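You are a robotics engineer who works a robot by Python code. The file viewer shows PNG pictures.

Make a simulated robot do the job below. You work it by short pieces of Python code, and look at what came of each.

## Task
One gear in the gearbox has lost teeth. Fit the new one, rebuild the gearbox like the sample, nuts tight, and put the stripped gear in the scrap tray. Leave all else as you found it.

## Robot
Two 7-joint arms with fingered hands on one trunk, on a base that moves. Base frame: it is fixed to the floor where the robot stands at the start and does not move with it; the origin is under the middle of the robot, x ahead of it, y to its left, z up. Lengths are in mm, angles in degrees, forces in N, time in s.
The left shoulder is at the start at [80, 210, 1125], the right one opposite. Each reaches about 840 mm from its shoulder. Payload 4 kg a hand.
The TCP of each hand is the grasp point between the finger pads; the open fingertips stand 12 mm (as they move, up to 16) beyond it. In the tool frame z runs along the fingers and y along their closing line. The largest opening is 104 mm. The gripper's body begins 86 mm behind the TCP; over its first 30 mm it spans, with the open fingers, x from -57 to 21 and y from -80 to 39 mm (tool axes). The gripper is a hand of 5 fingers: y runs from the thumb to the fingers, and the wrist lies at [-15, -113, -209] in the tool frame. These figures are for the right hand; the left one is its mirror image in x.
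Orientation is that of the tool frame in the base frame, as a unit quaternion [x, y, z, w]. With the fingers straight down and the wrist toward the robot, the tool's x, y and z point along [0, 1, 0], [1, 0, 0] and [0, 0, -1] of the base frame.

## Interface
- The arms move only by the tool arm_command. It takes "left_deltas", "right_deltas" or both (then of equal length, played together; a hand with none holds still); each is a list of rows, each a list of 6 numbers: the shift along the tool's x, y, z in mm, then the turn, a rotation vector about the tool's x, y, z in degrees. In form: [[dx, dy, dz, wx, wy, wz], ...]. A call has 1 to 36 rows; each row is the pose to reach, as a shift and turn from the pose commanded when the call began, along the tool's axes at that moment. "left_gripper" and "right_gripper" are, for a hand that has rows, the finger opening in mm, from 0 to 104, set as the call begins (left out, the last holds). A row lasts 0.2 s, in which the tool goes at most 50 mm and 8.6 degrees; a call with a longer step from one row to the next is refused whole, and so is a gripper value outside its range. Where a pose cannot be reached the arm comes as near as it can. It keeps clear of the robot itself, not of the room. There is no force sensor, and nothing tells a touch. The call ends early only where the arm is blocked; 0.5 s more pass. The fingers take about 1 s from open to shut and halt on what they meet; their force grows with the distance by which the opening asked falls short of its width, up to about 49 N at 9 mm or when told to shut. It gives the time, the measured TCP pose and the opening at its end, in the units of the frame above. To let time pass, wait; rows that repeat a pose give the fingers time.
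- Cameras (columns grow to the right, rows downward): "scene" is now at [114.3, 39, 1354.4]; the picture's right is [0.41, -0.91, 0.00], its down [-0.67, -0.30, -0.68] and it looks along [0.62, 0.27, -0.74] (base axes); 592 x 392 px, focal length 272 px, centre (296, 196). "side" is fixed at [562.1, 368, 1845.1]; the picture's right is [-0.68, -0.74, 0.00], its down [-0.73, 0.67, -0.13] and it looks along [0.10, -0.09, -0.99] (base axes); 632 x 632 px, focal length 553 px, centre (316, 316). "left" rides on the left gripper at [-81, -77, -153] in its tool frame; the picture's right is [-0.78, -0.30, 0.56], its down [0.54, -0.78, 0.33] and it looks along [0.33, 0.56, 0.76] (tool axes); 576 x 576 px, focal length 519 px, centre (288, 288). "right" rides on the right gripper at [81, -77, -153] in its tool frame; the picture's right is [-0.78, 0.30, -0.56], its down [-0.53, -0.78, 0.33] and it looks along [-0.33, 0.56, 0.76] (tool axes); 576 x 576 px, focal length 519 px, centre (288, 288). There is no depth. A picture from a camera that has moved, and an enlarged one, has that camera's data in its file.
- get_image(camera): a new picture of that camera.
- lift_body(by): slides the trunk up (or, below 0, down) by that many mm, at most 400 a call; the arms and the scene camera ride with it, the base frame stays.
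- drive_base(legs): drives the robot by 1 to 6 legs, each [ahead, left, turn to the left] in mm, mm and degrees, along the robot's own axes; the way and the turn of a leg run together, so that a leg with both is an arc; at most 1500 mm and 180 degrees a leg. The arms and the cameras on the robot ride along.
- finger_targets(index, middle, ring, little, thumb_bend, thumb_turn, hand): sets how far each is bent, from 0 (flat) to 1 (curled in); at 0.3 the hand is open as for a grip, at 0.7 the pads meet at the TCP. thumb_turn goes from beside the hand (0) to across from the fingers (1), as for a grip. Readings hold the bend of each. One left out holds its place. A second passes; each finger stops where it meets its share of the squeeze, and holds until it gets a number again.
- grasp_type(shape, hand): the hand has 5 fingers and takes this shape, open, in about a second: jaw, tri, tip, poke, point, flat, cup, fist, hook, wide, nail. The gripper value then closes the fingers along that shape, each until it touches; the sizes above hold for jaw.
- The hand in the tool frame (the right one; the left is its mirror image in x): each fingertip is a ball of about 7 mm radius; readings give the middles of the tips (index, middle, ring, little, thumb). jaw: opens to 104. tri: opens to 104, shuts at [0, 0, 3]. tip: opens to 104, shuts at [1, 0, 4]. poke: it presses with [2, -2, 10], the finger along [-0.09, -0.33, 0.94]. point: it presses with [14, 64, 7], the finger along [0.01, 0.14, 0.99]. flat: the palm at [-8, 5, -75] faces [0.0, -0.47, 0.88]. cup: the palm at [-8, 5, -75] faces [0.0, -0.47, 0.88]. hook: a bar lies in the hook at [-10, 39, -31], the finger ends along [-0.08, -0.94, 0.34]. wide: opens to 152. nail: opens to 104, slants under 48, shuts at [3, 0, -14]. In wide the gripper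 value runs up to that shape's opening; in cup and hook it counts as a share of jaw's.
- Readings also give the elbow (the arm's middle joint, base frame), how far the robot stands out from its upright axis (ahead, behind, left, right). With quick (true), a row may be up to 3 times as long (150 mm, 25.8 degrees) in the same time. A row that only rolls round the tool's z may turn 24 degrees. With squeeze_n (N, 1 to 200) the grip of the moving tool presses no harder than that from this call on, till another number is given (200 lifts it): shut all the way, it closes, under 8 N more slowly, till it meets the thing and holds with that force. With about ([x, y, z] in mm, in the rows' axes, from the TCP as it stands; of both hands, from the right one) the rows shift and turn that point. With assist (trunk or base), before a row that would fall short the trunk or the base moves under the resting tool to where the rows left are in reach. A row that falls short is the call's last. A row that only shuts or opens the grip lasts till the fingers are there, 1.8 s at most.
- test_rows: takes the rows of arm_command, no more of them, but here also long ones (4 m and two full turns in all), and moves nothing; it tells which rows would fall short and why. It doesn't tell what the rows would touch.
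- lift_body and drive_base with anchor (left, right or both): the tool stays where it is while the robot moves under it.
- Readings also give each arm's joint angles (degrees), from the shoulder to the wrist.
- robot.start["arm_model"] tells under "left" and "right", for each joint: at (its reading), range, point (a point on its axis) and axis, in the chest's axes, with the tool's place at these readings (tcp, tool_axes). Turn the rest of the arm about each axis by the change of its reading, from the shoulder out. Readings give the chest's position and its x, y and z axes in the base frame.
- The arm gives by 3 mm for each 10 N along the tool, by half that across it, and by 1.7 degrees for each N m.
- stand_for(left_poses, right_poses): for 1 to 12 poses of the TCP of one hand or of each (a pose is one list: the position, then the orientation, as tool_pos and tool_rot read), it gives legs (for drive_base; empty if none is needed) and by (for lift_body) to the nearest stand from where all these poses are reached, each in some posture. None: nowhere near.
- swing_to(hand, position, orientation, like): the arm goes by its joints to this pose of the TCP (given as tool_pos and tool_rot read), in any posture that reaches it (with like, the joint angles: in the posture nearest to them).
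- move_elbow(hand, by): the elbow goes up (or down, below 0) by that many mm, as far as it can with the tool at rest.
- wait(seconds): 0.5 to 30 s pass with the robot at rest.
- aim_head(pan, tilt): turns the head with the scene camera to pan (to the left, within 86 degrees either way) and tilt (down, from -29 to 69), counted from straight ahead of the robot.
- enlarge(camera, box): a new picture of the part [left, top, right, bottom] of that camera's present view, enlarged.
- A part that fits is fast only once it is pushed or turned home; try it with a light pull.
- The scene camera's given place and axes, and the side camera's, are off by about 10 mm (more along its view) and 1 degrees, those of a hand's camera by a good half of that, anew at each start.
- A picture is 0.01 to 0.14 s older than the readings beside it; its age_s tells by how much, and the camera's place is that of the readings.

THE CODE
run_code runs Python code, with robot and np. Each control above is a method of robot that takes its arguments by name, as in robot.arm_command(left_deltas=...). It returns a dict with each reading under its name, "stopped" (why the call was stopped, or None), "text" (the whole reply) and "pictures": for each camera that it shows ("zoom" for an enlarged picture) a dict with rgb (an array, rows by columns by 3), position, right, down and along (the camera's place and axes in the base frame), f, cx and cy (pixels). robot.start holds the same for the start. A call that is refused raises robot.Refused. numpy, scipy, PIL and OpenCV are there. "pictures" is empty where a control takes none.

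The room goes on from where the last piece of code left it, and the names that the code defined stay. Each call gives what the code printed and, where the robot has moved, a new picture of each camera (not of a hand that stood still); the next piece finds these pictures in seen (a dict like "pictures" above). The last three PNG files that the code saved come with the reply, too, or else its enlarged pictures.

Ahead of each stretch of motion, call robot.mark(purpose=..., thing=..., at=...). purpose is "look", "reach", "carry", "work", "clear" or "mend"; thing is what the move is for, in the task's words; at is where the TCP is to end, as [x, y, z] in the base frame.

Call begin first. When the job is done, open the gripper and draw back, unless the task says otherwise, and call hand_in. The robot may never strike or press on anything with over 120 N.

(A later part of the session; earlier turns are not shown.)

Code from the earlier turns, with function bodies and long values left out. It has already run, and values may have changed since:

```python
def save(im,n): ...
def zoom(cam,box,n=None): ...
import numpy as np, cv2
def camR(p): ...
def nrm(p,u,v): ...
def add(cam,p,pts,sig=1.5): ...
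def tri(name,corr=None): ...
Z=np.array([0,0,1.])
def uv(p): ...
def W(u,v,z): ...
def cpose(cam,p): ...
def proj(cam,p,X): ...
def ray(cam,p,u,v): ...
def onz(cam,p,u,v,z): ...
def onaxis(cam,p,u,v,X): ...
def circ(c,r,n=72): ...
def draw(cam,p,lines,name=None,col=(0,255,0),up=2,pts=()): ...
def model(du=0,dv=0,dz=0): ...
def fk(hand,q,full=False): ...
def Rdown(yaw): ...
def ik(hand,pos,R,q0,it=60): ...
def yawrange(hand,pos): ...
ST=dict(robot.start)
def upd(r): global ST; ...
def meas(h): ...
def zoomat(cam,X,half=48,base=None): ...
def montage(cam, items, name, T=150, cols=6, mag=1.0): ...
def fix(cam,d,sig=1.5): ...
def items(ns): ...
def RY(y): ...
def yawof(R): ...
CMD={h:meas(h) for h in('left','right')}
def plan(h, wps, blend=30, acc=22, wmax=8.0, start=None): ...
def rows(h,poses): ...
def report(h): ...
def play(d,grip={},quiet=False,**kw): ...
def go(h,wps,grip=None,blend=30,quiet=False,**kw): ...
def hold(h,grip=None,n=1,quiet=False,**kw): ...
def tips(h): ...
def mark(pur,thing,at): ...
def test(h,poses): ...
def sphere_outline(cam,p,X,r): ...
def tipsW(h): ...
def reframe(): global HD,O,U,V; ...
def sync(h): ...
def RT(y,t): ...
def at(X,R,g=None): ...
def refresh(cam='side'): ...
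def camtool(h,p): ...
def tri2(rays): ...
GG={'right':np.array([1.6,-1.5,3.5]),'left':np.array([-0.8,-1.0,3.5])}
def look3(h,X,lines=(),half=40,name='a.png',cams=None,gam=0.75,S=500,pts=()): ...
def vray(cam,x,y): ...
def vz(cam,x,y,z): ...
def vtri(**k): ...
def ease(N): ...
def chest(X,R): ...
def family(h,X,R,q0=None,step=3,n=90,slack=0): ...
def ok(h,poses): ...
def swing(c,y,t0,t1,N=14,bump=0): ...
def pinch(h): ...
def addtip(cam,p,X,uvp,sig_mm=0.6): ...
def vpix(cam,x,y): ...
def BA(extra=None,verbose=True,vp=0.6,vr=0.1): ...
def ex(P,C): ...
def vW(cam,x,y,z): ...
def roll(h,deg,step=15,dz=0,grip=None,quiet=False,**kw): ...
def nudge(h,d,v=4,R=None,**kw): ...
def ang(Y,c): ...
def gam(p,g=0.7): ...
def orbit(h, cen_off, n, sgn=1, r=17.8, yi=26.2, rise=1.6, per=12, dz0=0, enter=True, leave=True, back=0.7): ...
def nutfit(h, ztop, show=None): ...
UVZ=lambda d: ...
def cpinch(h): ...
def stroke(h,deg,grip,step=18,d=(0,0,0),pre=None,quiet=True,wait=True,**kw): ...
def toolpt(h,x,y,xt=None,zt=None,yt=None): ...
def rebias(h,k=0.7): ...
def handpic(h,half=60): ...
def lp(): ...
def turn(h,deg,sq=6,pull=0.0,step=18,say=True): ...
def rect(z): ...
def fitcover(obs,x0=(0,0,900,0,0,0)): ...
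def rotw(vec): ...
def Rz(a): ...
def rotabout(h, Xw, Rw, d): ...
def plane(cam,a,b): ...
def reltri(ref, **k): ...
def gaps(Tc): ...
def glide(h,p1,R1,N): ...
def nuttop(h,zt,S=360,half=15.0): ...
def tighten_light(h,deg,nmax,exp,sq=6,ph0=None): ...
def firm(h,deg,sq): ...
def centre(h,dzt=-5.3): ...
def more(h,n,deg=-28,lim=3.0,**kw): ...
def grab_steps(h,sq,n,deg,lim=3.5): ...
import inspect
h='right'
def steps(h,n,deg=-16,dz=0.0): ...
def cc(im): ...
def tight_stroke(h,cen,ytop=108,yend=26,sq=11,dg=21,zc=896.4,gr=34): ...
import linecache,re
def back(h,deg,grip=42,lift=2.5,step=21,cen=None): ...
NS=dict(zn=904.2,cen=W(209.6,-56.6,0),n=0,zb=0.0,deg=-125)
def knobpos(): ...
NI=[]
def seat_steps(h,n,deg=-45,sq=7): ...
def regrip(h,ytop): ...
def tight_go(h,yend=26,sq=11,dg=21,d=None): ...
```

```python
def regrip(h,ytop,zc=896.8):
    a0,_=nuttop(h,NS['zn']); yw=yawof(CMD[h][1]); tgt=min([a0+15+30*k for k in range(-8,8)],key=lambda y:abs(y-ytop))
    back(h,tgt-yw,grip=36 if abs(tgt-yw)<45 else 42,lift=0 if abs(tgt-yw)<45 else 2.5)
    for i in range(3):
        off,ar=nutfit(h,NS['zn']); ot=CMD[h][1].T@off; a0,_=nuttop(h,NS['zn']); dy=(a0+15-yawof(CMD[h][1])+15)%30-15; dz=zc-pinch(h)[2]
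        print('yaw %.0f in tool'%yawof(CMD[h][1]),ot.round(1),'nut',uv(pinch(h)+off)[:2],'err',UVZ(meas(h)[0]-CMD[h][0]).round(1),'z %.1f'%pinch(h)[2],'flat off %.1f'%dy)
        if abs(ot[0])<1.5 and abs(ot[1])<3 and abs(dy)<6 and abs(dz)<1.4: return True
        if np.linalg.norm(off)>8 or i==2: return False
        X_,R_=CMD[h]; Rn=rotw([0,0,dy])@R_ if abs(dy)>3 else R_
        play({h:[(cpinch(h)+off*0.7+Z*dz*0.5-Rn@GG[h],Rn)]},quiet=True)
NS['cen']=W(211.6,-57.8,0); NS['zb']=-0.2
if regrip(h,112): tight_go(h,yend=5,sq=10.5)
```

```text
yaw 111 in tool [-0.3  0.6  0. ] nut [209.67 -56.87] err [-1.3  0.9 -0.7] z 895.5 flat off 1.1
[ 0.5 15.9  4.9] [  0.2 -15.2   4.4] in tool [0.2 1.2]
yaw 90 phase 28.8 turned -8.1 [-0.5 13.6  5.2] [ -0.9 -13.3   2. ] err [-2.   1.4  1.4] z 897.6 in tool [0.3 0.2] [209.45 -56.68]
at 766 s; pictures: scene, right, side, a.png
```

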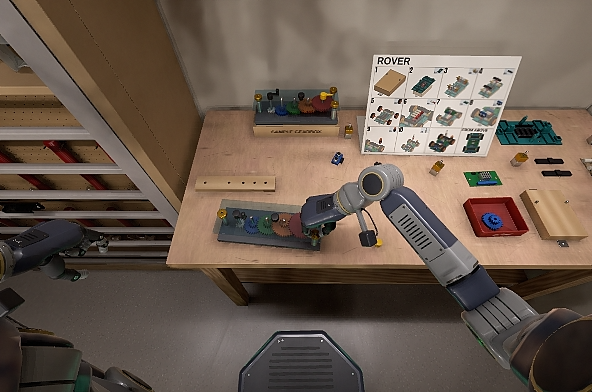

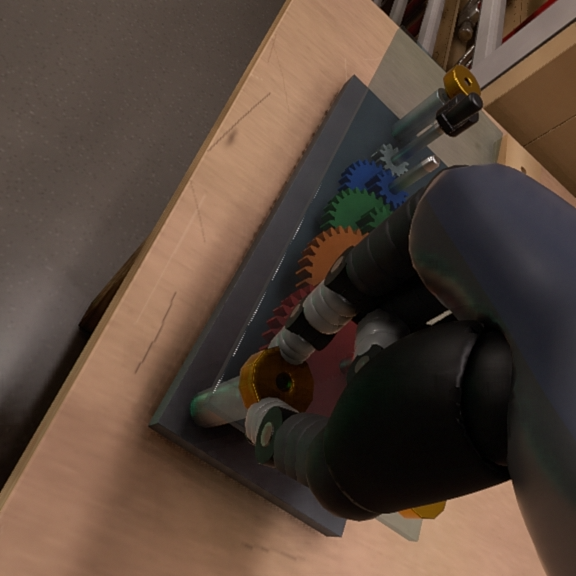

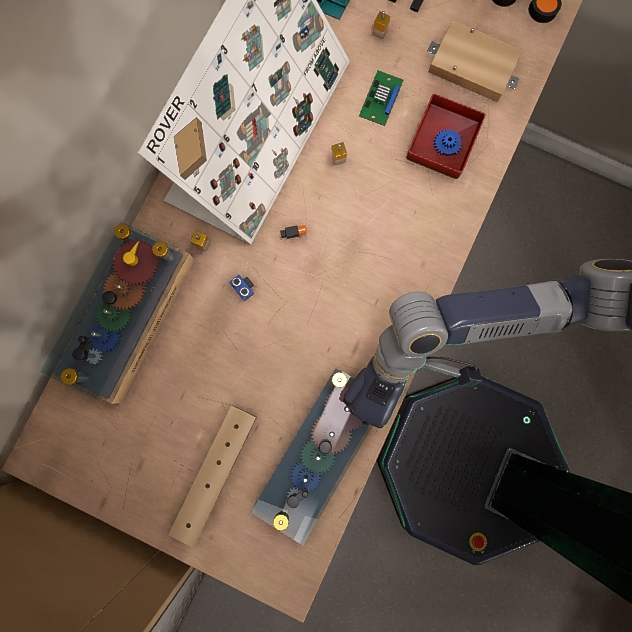

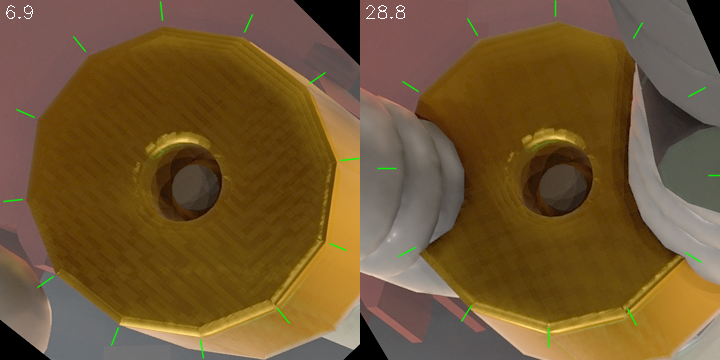

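```python
def steps(h,n,deg=-16,dz=0.0):
    a,im=nuttop(h,NS['zn']); NI=[im]
    for k in range(n):
        stroke(h,deg,None,step=8,wait=False,d=Z*dz)
        t_=tips(h); b,im=nuttop(h,NS['zn']); NI.append(im); o2,_=nutfit(h,NS['zn']); tr=(b-a+24)%30-24; ot=CMD[h][1].T@o2
        print('yaw %.0f phase %.1f turned %.1f'%(yawof(CMD[h][1]),b,tr),t_[0],t_[2],'err',UVZ(meas(h)[0]-CMD[h][0]).round(1),'z %.1f'%pinch(h)[2],'in tool',ot[:2].round(1),uv(pinch(h)+o2)[:2]); a=b
        if (k and tr>-3) or abs(t_[0,0]-t_[2,0])>8 or t_[0,1]-t_[2,1]<23 or abs(ot[0])>5: break
    save(np.hstack(NI[-5:]),'a.png')
steps(h,4,deg=-18)
```

```text
yaw 72 phase 9.8 turned -18.9 [-0.5 13.6  5.2] [ -0.9 -13.3   2. ] err [-2.   1.4  1.3] z 897.5 in tool [1.8 1.6] [207.44 -57.59]
yaw 54 phase 20.4 turned -19.4 [ 0.1 13.9  5.3] [ -1.3 -13.3   2.4] err [-1.5  0.3  1.8] z 898.0 in tool [0.3 1.4] [208.78 -56.86]
yaw 36 phase 3.1 turned -17.3 [ 0.1 13.9  5.3] [ -1.3 -13.3   2.4] err [-1.9  0.6  1.7] z 897.9 in tool [0.9 1.5] [208.12 -56.52]
yaw 18 phase 15.8 turned -17.3 [-0.3 12.2  4.8] [ -0.9 -13.5   3.2] err [-3.6  1.9 -1.1] z 895.1 in tool [ 0.3 -0.2] [207.75 -56.21]
at 771 s; pictures: scene, right, side, a.png
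```

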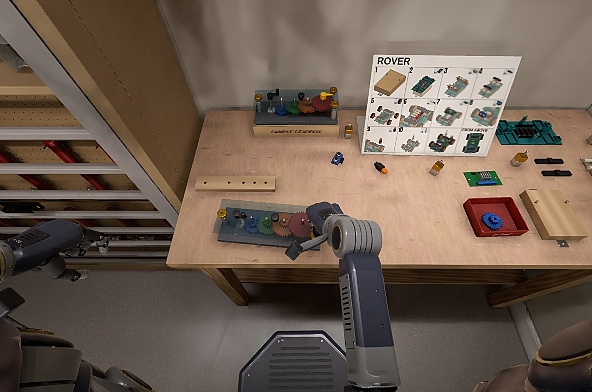

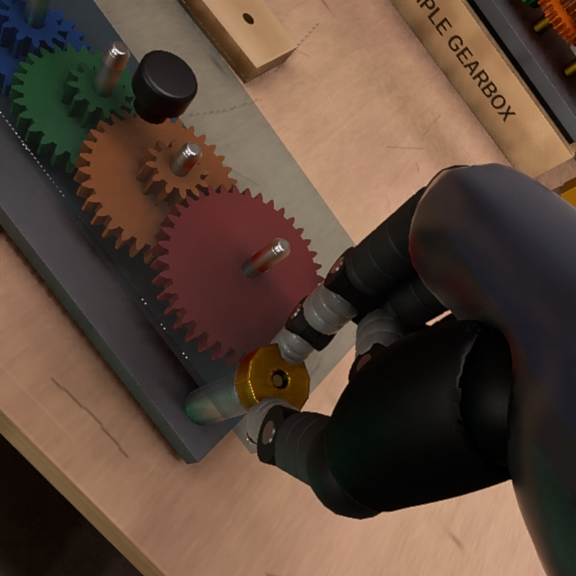

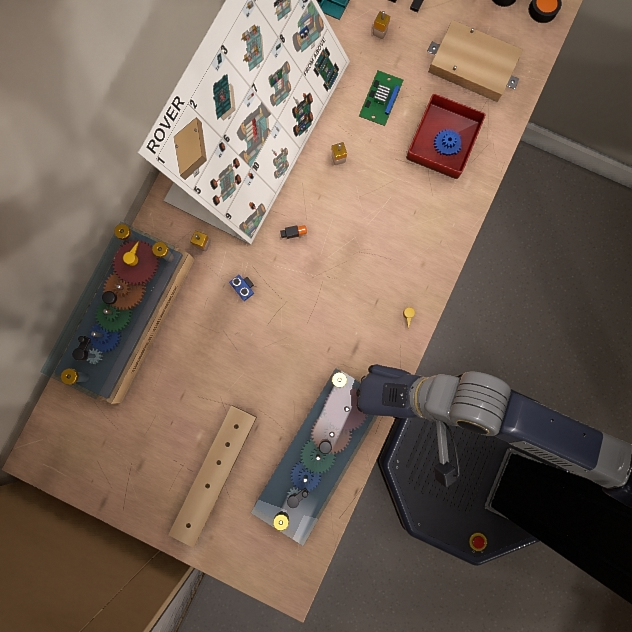

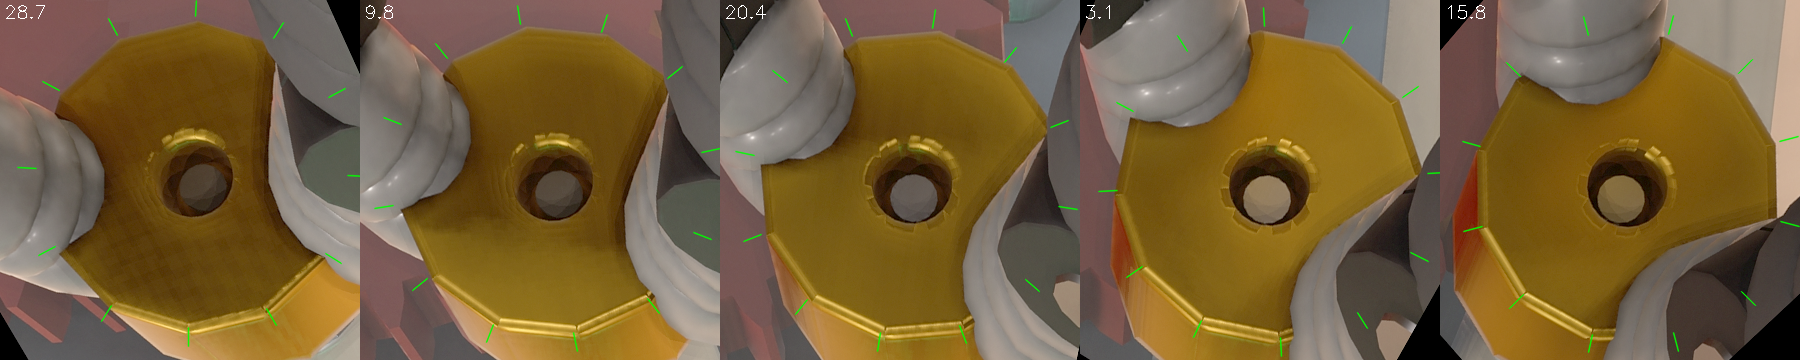

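```python
steps(h,3,deg=-20,dz=0.3)
```

```text
yaw -2 phase 26.7 turned -19.0 [-0.3 12.2  4.8] [ -1.4 -14.1   2.6] err [-3.5  1.6 -1.5] z 895.0 in tool [1.4 1. ] [206.69 -55.11]
yaw -22 phase 9.1 turned -17.7 [-0.3 12.2  4.8] [ -1.4 -14.1   2.6] err [-1.7  1.3 -1.3] z 895.5 in tool [ 1.7 -0.3] [208.22 -56.12]
yaw -42 phase 20.0 turned -19.0 [1.8 8.7 3.9] [ -4.9 -12.1   2. ] err [ 2.8 -0.4 -1.7] z 895.4 in tool [ 5.4 -2.3] [208.88 -56.22]
at 774 s; pictures: scene, right, side, a.png
```

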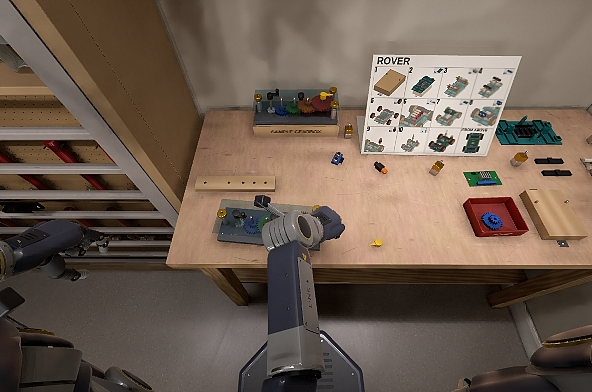

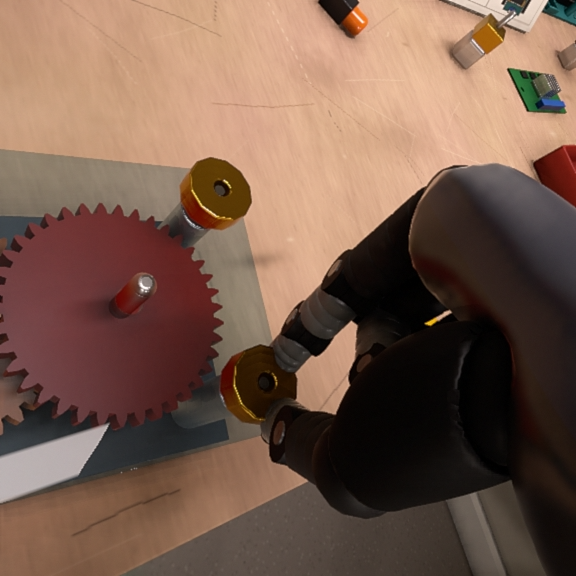

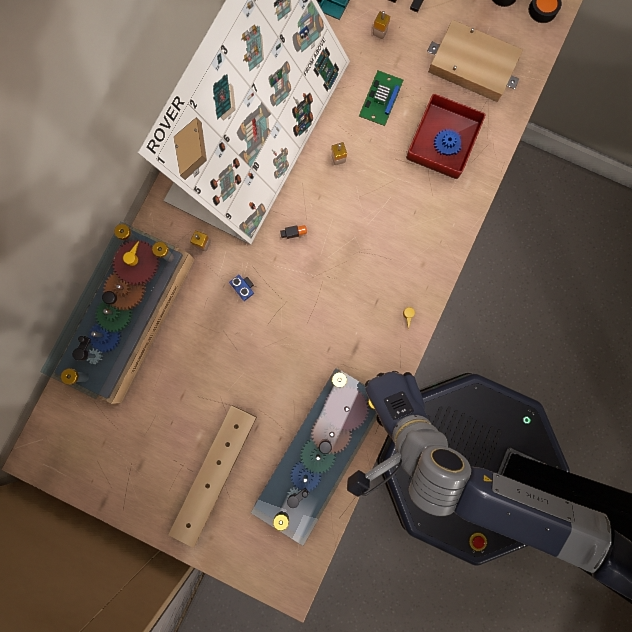

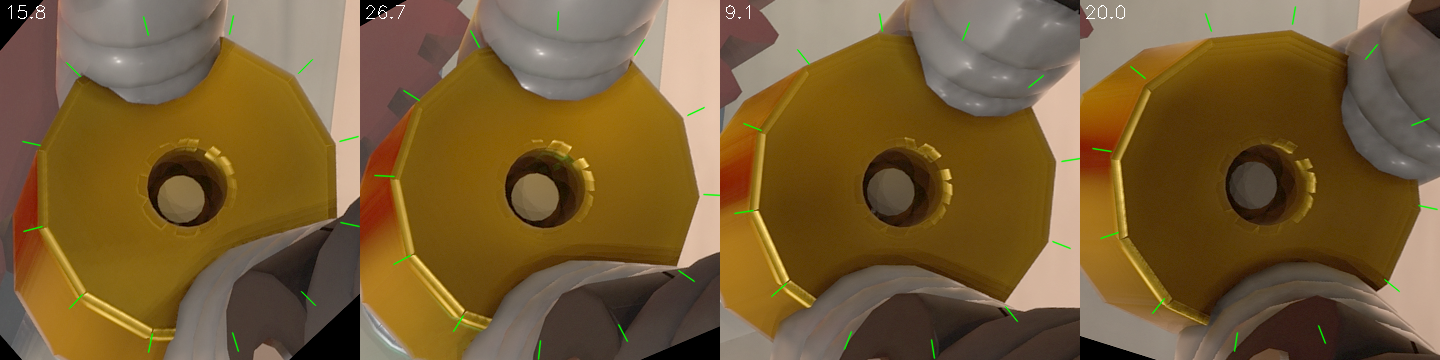

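```python
NS['cen']=W(210.8,-57.6,0); NS['zb']=0.2; NS['zn']=900.3
if regrip(h,88,zc=897.0): tight_go(h,yend=5,sq=11)
```

```text
yaw 96 in tool [-0.3 -1.1  0. ] nut [210.59 -56.91] err [-1.3  0.2 -0.9] z 895.6 flat off 0.2
[ 1.4 18.1  3.8] [  1.  -17.    2.9] in tool [-0.7 -0.5]
yaw 75 phase 12.7 turned -8.2 [-0.2 16.5  4.1] [ -1.7 -17.3   3. ] err [-2.2 -0.3 -0.7] z 895.8 in tool [-0.6 -0.3] [209.04 -57.36]
yaw 54 phase 24.6 turned -18.1 [-0.2 16.5  4.1] [ -1.2 -17.1   3.4] err [-2.   1.4  0.6] z 897.1 in tool [0.3 0.5] [208.25 -56.07]
yaw 33 phase 8.0 turned -16.6 [-0.2 16.5  4.1] [ -1.2 -17.1   3.4] err [-2.   0.6  0.8] z 897.3 in tool [0.2 0.8] [208.23 -56.37]
yaw 12 phase 19.6 turned -18.4 [-0.2 18.3  4.4] [ -1.2 -17.1   3.4] err [-2.7 -0.4  1.3] z 897.8 in tool [-0.5  1. ] [208.44 -56.98]
at 785 s; pictures: scene, right, side, a.png
```

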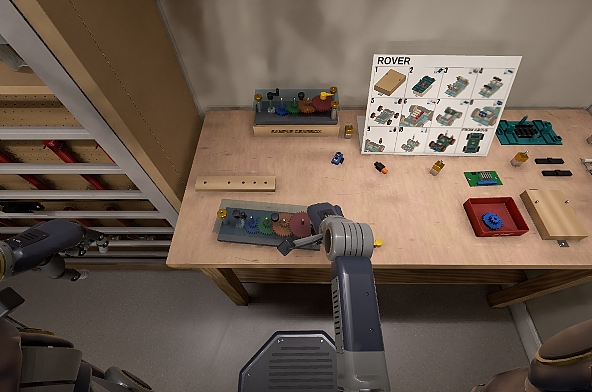

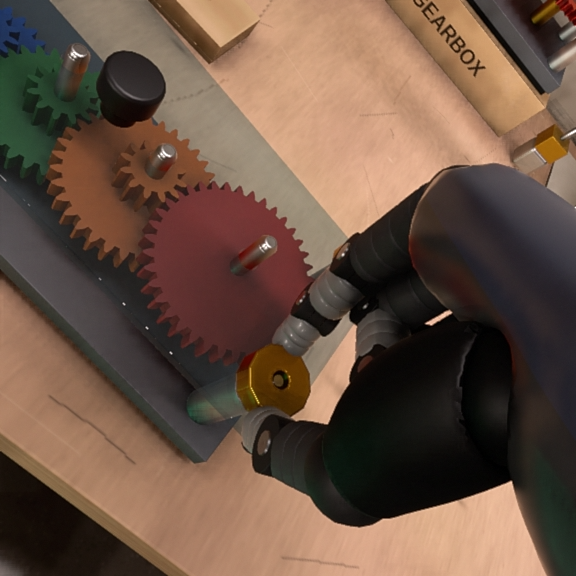

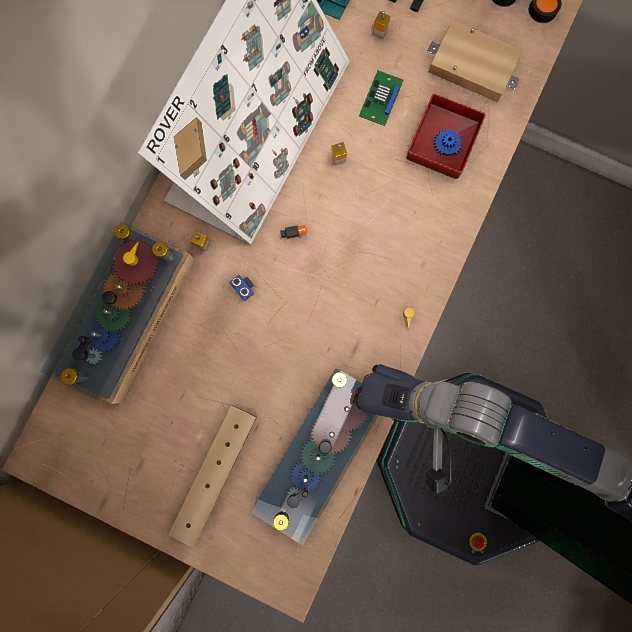

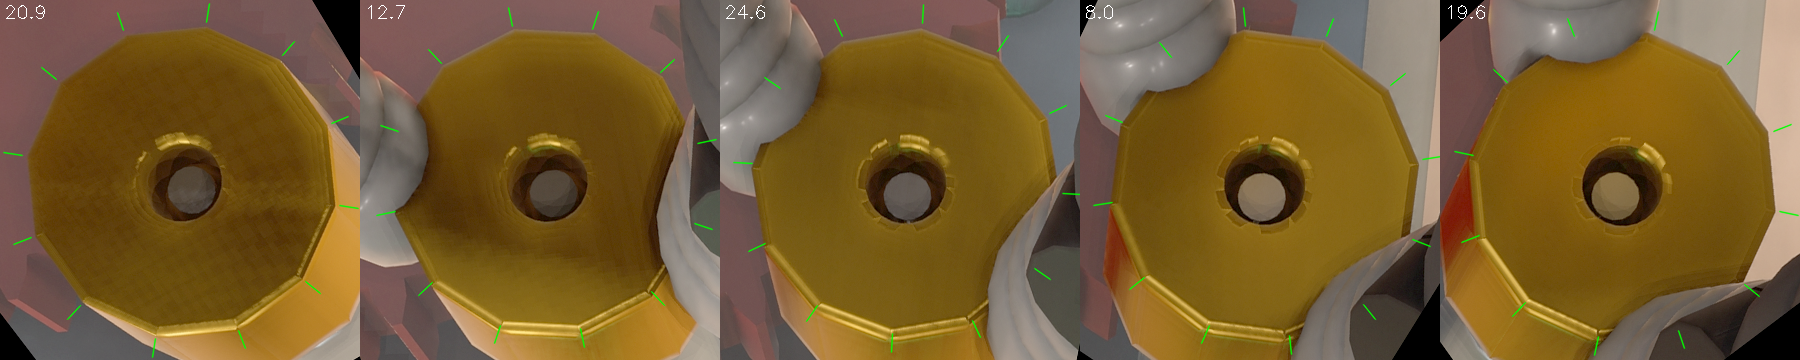

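```python
steps(h,3,deg=-19,dz=-0.2)
```

```text
yaw -7 phase 19.9 turned 0.3 [-0.5 16.7  3.7] [  0.  -15.4   3.4] err [3.  0.3 0.6] z 896.9 in tool [6.1 0.9] [207.98 -55.54]
at 786 s; pictures: scene, right, side, a.png
```

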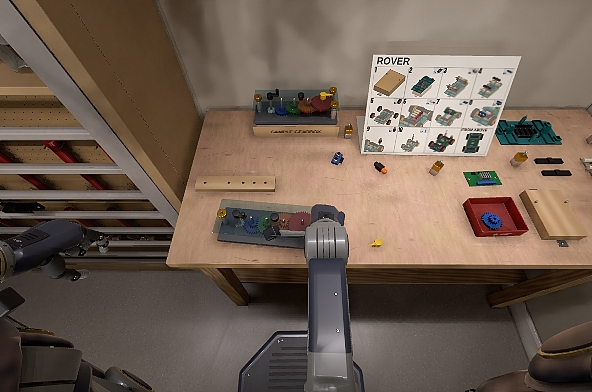

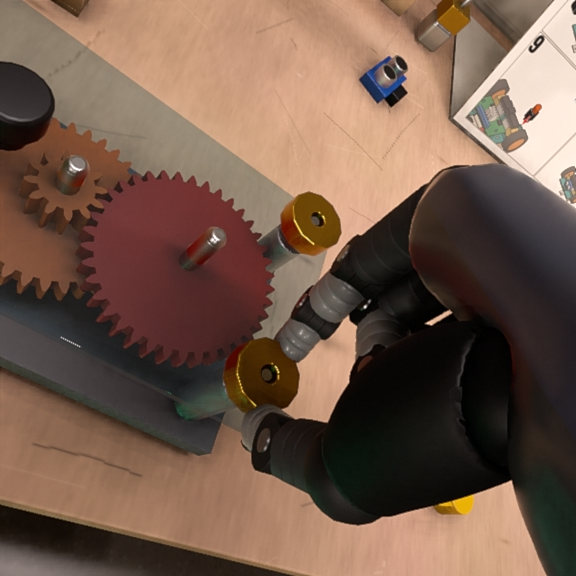

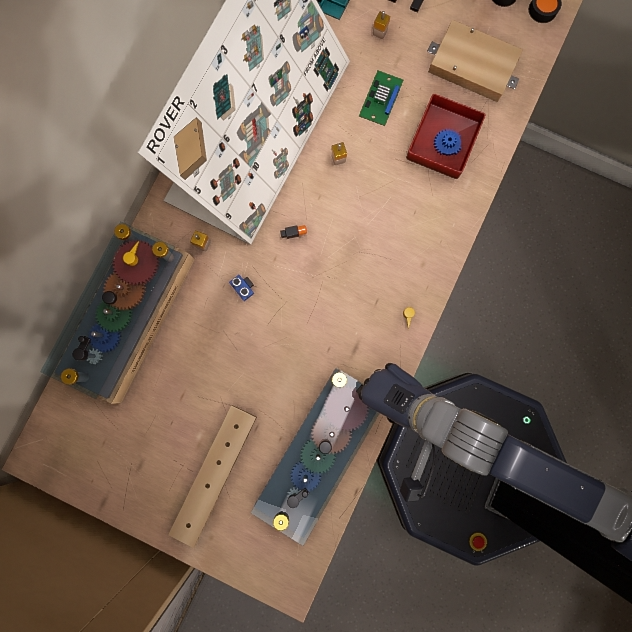

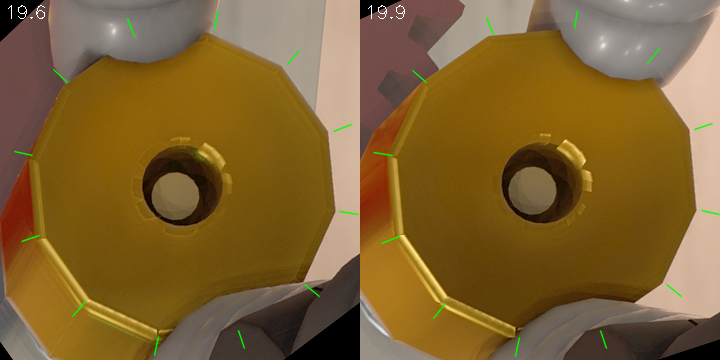

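```python
if regrip(h,88,zc=897.0): tight_go(h,yend=5,sq=11.5)
```

```text
yaw 95 in tool [-1.9  0.3  0. ] nut [210.11 -57.12] err [-0.2 -1.4  0. ] z 896.5 flat off 0.3
yaw 95 in tool [ 1.9 -0.1  0. ] nut [210.22 -57.57] err [-0.5  0.6  0.8] z 897.5 flat off 0.4
yaw 95 in tool [-0.3 -1.9  0. ] nut [210.27 -58.25] err [-2.2 -1.1  0.8] z 897.3 flat off -0.1
[-0.1 18.   3.5] [  0.7 -19.8   3.3] in tool [-0.2 -2.1]
yaw 74 phase 20.0 turned 0.2 [-0.1 18.   3.5] [ -0.8 -17.1   1.6] err [-2.4 -0.2 -0.3] z 896.2 in tool [ 0.  -1.5] [209.78 -58.22]
yaw 53 phase 18.9 turned -1.1 [ 0.9 16.8  4.6] [ -2.7 -17.2   2.5] err [-2.6  0.3  1.2] z 897.7 in tool [-1.8  0.2] [208.99 -55.72]
yaw 32 phase 7.0 turned -11.9 [ 0.3 15.8  4.2] [  1.6 -15.7   2.6] err [1.6 3.  0.6] z 897.1 in tool [ 3.2 -0.2] [209.73 -56.43]
yaw 11 phase 7.6 turned 0.6 [ 0.2 15.4  3.3] [  0.3 -14.5   1.4] err [5.  1.  1.3] z 897.8 in tool [6.2 0. ] [209.59 -57.71]
at 797 s; pictures: scene, right, side, a.png
```

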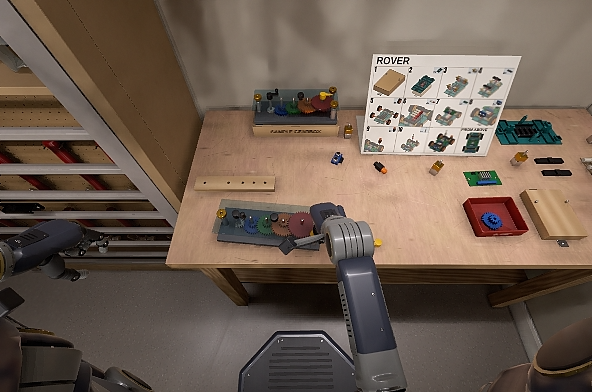

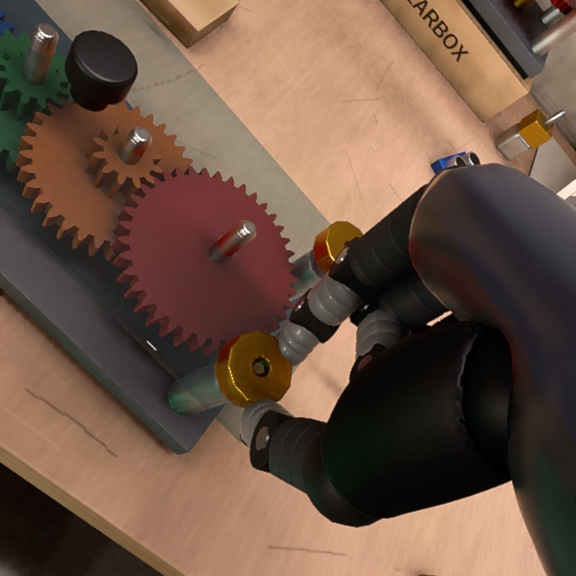

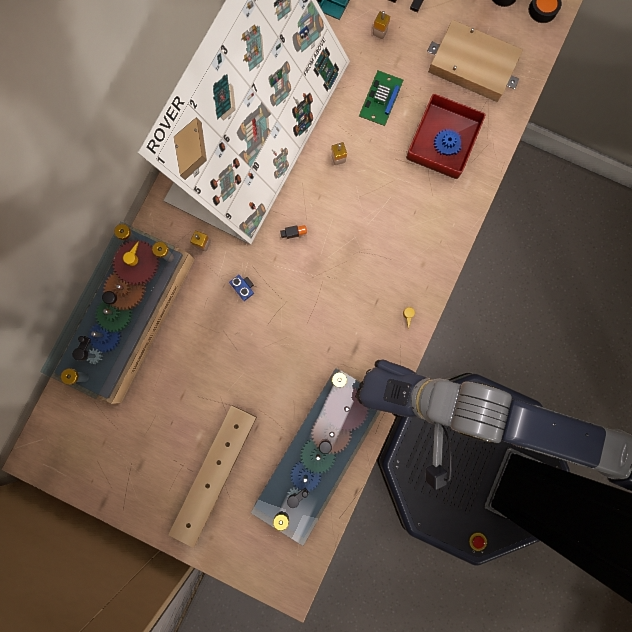

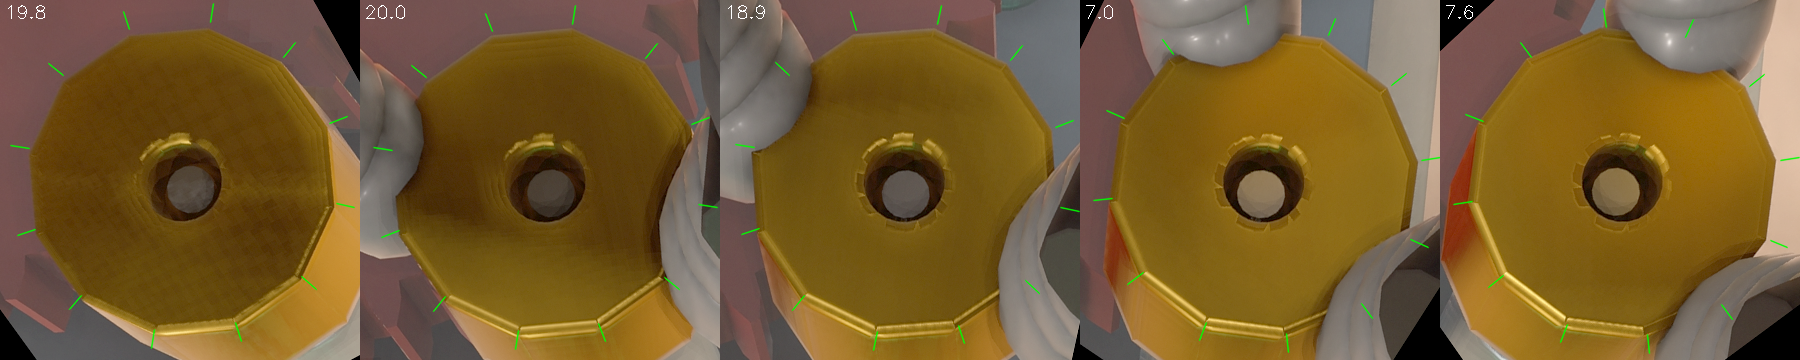

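```python
import os,glob
fs=sorted(glob.glob('*.png'),key=lambda f:os.path.getmtime(f)); print(os.getcwd(),len(fs),fs[:40],fs[-8:])
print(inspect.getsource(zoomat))
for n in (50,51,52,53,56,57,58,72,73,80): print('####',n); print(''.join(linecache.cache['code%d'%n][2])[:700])
```

```text
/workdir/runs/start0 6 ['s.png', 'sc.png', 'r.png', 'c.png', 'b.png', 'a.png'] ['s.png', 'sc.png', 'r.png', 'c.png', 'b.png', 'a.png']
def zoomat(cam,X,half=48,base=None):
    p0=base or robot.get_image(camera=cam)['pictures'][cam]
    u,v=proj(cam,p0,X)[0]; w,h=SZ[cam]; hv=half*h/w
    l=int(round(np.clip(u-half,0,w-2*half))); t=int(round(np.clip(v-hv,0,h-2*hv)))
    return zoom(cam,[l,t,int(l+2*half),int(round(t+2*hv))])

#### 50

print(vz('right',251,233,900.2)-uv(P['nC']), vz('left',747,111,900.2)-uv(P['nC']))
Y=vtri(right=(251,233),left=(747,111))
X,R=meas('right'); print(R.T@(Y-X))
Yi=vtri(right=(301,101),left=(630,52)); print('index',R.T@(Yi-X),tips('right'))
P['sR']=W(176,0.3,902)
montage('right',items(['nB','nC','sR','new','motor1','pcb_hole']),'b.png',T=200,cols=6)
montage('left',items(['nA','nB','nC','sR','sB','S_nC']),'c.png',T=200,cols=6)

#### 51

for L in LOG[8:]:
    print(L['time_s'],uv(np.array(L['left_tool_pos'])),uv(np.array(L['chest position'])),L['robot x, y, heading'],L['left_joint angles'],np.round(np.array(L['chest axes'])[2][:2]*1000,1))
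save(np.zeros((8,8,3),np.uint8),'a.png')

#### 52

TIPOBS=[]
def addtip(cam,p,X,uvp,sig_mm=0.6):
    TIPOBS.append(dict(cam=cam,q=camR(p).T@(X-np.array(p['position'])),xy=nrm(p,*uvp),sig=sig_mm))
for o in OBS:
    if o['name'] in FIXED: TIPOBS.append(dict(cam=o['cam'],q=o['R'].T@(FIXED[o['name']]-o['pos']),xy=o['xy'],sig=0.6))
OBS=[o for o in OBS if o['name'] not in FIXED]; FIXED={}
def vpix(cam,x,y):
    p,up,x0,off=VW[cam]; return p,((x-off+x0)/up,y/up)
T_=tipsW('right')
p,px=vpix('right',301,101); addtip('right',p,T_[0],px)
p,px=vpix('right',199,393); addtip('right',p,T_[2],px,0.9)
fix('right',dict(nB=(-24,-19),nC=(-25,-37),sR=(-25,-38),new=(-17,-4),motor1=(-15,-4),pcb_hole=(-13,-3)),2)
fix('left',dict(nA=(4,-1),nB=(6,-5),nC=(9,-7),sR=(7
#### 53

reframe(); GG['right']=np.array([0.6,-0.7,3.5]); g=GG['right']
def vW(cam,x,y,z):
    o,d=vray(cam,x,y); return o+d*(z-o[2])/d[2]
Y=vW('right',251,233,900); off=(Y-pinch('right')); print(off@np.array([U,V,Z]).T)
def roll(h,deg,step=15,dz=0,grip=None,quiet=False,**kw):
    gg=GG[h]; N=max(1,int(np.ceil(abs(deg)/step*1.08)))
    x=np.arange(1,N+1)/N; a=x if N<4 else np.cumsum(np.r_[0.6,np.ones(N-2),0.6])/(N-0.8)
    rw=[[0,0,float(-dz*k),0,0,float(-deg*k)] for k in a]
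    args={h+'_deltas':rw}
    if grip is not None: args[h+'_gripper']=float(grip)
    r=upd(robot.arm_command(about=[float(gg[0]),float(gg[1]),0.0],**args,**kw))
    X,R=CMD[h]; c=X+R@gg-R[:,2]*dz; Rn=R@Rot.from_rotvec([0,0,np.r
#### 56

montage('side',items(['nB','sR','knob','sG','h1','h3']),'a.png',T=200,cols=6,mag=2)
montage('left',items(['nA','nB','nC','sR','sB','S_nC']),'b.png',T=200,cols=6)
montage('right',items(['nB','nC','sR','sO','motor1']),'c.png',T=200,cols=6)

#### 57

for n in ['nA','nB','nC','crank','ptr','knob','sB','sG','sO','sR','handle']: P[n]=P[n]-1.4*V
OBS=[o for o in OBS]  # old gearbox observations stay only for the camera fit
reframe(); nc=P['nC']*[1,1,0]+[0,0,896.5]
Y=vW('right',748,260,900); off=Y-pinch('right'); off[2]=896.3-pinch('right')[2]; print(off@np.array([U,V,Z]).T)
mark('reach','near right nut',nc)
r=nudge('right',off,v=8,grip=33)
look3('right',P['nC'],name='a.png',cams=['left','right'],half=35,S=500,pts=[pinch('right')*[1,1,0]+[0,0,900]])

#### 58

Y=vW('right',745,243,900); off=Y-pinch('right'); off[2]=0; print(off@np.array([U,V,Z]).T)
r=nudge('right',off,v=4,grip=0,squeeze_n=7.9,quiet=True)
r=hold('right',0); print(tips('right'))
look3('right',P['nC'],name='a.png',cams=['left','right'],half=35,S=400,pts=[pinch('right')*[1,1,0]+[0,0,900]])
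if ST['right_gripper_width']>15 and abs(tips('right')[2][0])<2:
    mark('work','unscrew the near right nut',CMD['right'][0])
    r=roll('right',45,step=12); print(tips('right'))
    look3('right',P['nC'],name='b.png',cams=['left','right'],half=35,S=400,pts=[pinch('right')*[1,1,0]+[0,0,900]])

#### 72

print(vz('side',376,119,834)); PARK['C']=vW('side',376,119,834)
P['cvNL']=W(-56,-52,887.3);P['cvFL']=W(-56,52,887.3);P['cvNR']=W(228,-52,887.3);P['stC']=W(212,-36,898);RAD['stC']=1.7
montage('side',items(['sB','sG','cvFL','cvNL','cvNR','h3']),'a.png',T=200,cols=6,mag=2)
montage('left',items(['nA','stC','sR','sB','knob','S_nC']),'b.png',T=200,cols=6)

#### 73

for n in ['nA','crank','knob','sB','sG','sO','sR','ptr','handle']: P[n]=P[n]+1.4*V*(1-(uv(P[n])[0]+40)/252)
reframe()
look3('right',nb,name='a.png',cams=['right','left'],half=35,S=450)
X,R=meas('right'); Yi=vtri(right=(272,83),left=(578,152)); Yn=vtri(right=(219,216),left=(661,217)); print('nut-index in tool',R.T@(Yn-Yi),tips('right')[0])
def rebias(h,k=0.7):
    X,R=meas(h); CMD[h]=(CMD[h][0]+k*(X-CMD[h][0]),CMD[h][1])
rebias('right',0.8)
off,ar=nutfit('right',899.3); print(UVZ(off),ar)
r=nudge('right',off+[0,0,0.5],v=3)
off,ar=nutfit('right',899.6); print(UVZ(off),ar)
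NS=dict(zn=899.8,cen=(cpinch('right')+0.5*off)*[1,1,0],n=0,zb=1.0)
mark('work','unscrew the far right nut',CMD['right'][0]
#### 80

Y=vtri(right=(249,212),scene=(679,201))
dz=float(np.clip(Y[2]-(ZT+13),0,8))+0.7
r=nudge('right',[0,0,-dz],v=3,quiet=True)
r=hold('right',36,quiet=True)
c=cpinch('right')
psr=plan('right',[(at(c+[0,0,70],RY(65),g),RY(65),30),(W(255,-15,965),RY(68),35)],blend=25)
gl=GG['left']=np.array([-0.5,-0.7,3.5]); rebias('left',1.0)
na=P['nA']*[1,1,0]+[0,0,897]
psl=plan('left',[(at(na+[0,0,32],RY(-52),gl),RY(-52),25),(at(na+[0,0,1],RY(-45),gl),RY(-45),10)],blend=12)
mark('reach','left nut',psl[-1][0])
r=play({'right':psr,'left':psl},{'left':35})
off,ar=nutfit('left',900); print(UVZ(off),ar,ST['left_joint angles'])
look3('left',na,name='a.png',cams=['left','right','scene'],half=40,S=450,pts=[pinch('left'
at 797 s; pictures: none, as the robot has not moved
```

```python
from PIL import Image
fz=sorted(glob.glob('pics/*_zoom.png'),key=lambda f:int(os.path.basename(f).split('_')[0]))
im=Image.open(fz[300]); print(fz[300],im.info)
```

```text
pics/575_zoom.png {}
at 797 s; pictures: none, as the robot has not moved
```

```python
print(sorted(os.listdir('pics'))[:12], set(os.path.splitext(f)[1] for f in os.listdir('pics')))
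num=lambda f:int(os.path.basename(f).split('_')[0])
gold=[]
for f in fz:
    if num(f)>1000: break
    a=np.array(Image.open(f).convert('RGB').resize((144,144))).astype(float)
    m=((a[...,2]<0.36*a[...,0])&(a[...,0]>40)&(a[...,1]>0.5*a[...,0]))
    if m.mean()>0.045: gold.append(f)
print(len(gold),[num(f) for f in gold])
def sheet(fl,T=150,cols=10):
    ims=[]
    for f in fl:
        a=np.array(Image.open(f).convert('RGB').resize((T,T))); cv2.putText(a,str(num(f)),(2,14),0,0.5,(255,255,255),1); ims.append(a)
    while len(ims)%cols: ims.append(np.zeros((T,T,3),np.uint8))
    return np.vstack([np.hstack(ims[i:i+cols]) for i in range(0,len(ims),cols)])
save(sheet(gold[:90]),'a.png')
```

```text
['000_left.json', '000_left.png', '000_right.json', '000_right.png', '000_scene.json', '000_scene.png', '000_side.json', '000_side.png', '001_left.json', '001_left.png', '001_right.json', '001_right.png'] {'.png', '.json'}
213 [4, 6, 14, 19, 21, 25, 27, 42, 44, 45, 46, 49, 55, 56, 61, 67, 68, 69, 71, 72, 79, 80, 88, 89, 95, 97, 98, 101, 104, 117, 118, 121, 123, 125, 126, 128, 129, 132, 134, 136, 140, 142, 151, 154, 155, 157, 158, 163, 165, 173, 179, 181, 182, 183, 187, 191, 198, 200, 207, 209, 215, 221, 224, 230, 237, 239, 244, 250, 252, 270, 272, 279, 281, 290, 292, 297, 299, 305, 307, 309, 314, 316, 318, 322, 331, 336, 337, 338, 345, 347, 352, 353, 356, 359, 360, 361, 362, 370, 373, 375, 378, 380, 384, 386, 396, 397, 398, 399, 403, 404, 406, 409, 411, 416, 418, 421, 423, 426, 429, 431, 437, 439, 444, 448, 450, 454, 456, 458, 461, 465, 467, 469, 472, 474, 476, 479, 481, 483, 486, 489, 492, 495, 498, 501, 504, 507, 510, 513, 517, 519, 525, 532, 534, 536, 550, 554, 557, 561, 564, 568, 571, 573, 575, 577, 584, 590, 596, 602, 611, 617, 626, 635, 641, 648, 650, 656, 658, 662, 666, 668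, 670, 673, 675, 677, 680, 682, 685, 687, 691, 693, 697, 701, 705, 709, 713, 717, 719, 723, 727, 731, 735, 739, 743, 747, 749, 752, 756, 758, 763, 765, 767, 778, 786]
at 797 s; pictures: a.png
```

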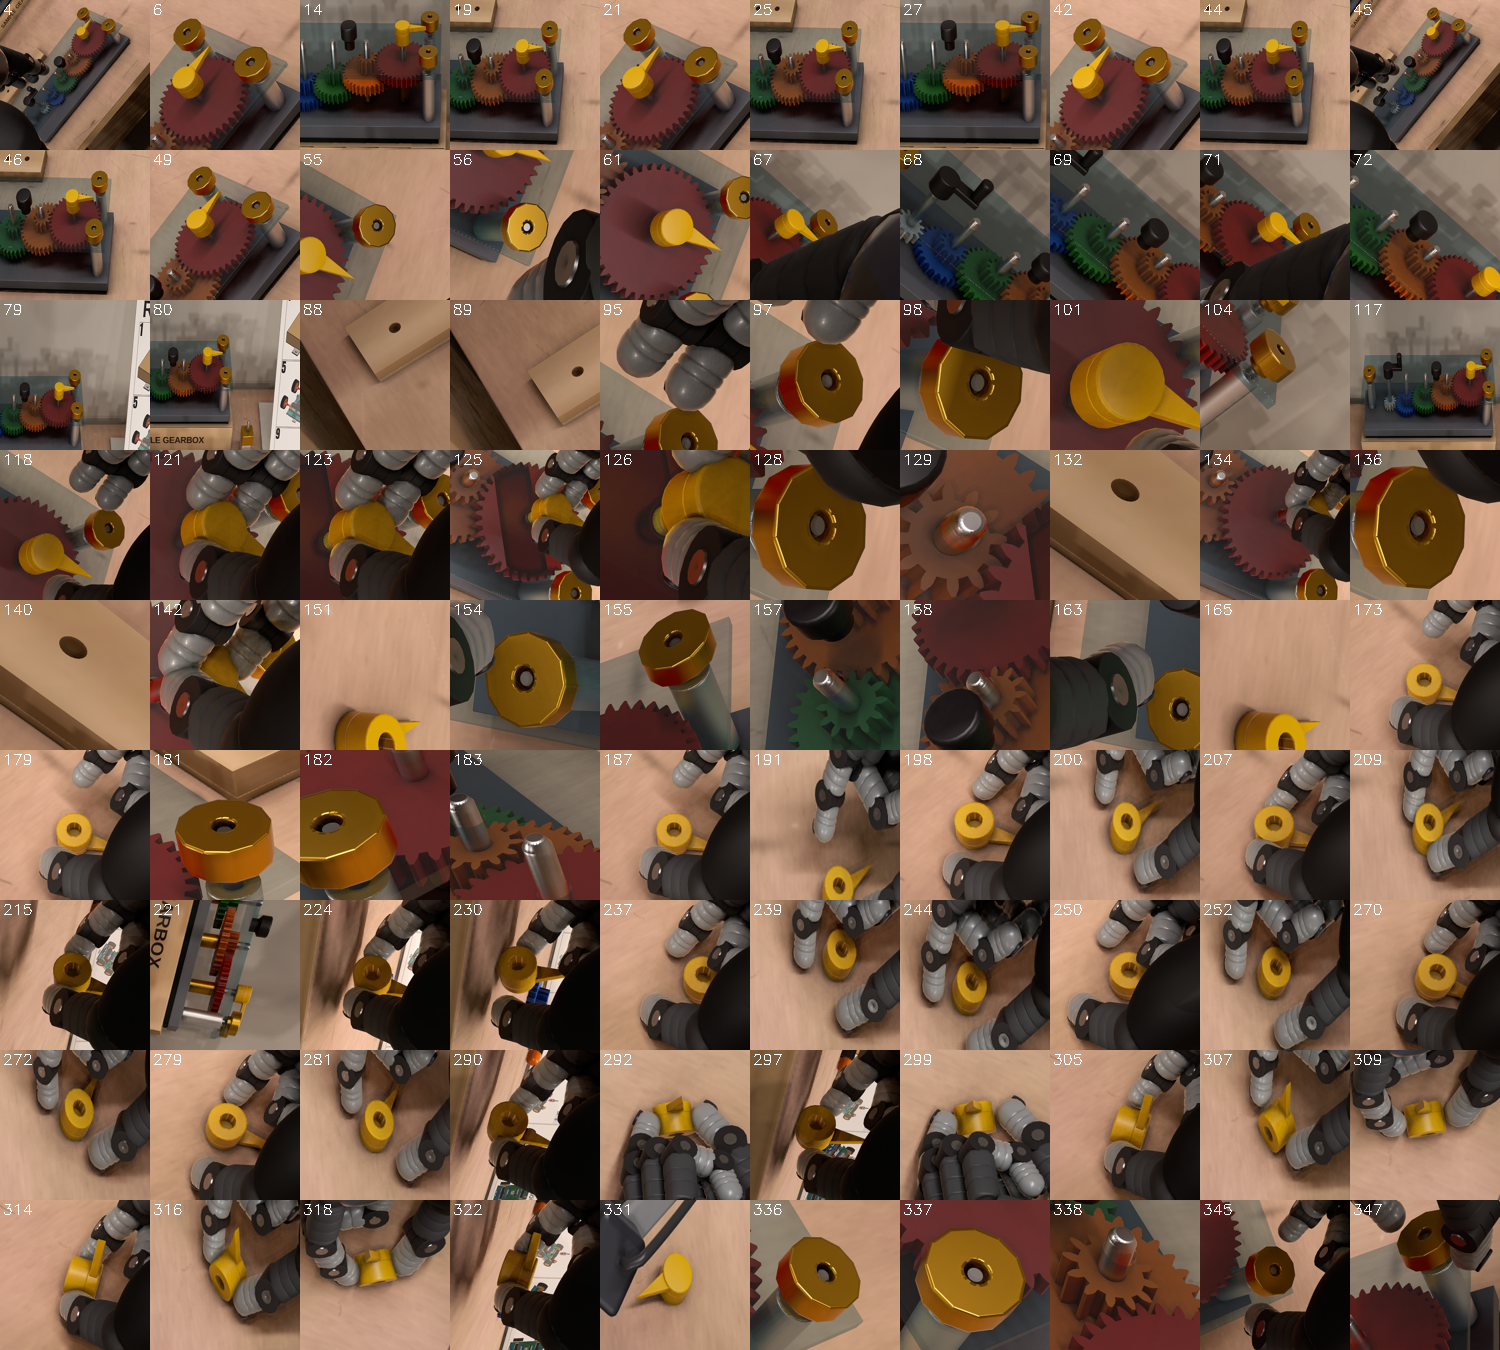

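```python
import json
print(open('pics/128_zoom.json').read()[:600])
def loadp(n,kind='zoom'):
    d=json.load(open('pics/%03d_%s.json'%(n,kind))); d['rgb']=np.array(Image.open('pics/%03d_%s.png'%(n,kind)).convert('RGB')); return d
print(num(fz[-1]))
g2=[]
for f in fz:
    if num(f)<1980: continue
    a=np.array(Image.open(f).convert('RGB').resize((144,144))).astype(float)
    m=((a[...,2]<0.36*a[...,0])&(a[...,0]>40)&(a[...,1]>0.5*a[...,0]))
    if m.mean()>0.27: g2.append(f)
print(len(g2)); save(sheet(g2[-100:]),'a.png')
```

```text
{"position": [425.2, 404.6, 1065.4], "right": [0.5614, -0.6138, 0.555], "down": [-0.5244, -0.7827, -0.3354], "along": [0.6403, -0.1027, -0.7613], "f": 3112.0, "cx": 96.0, "cy": -1152.0, "age_s": 0.115}
2477
40
at 797 s; pictures: a.png
```

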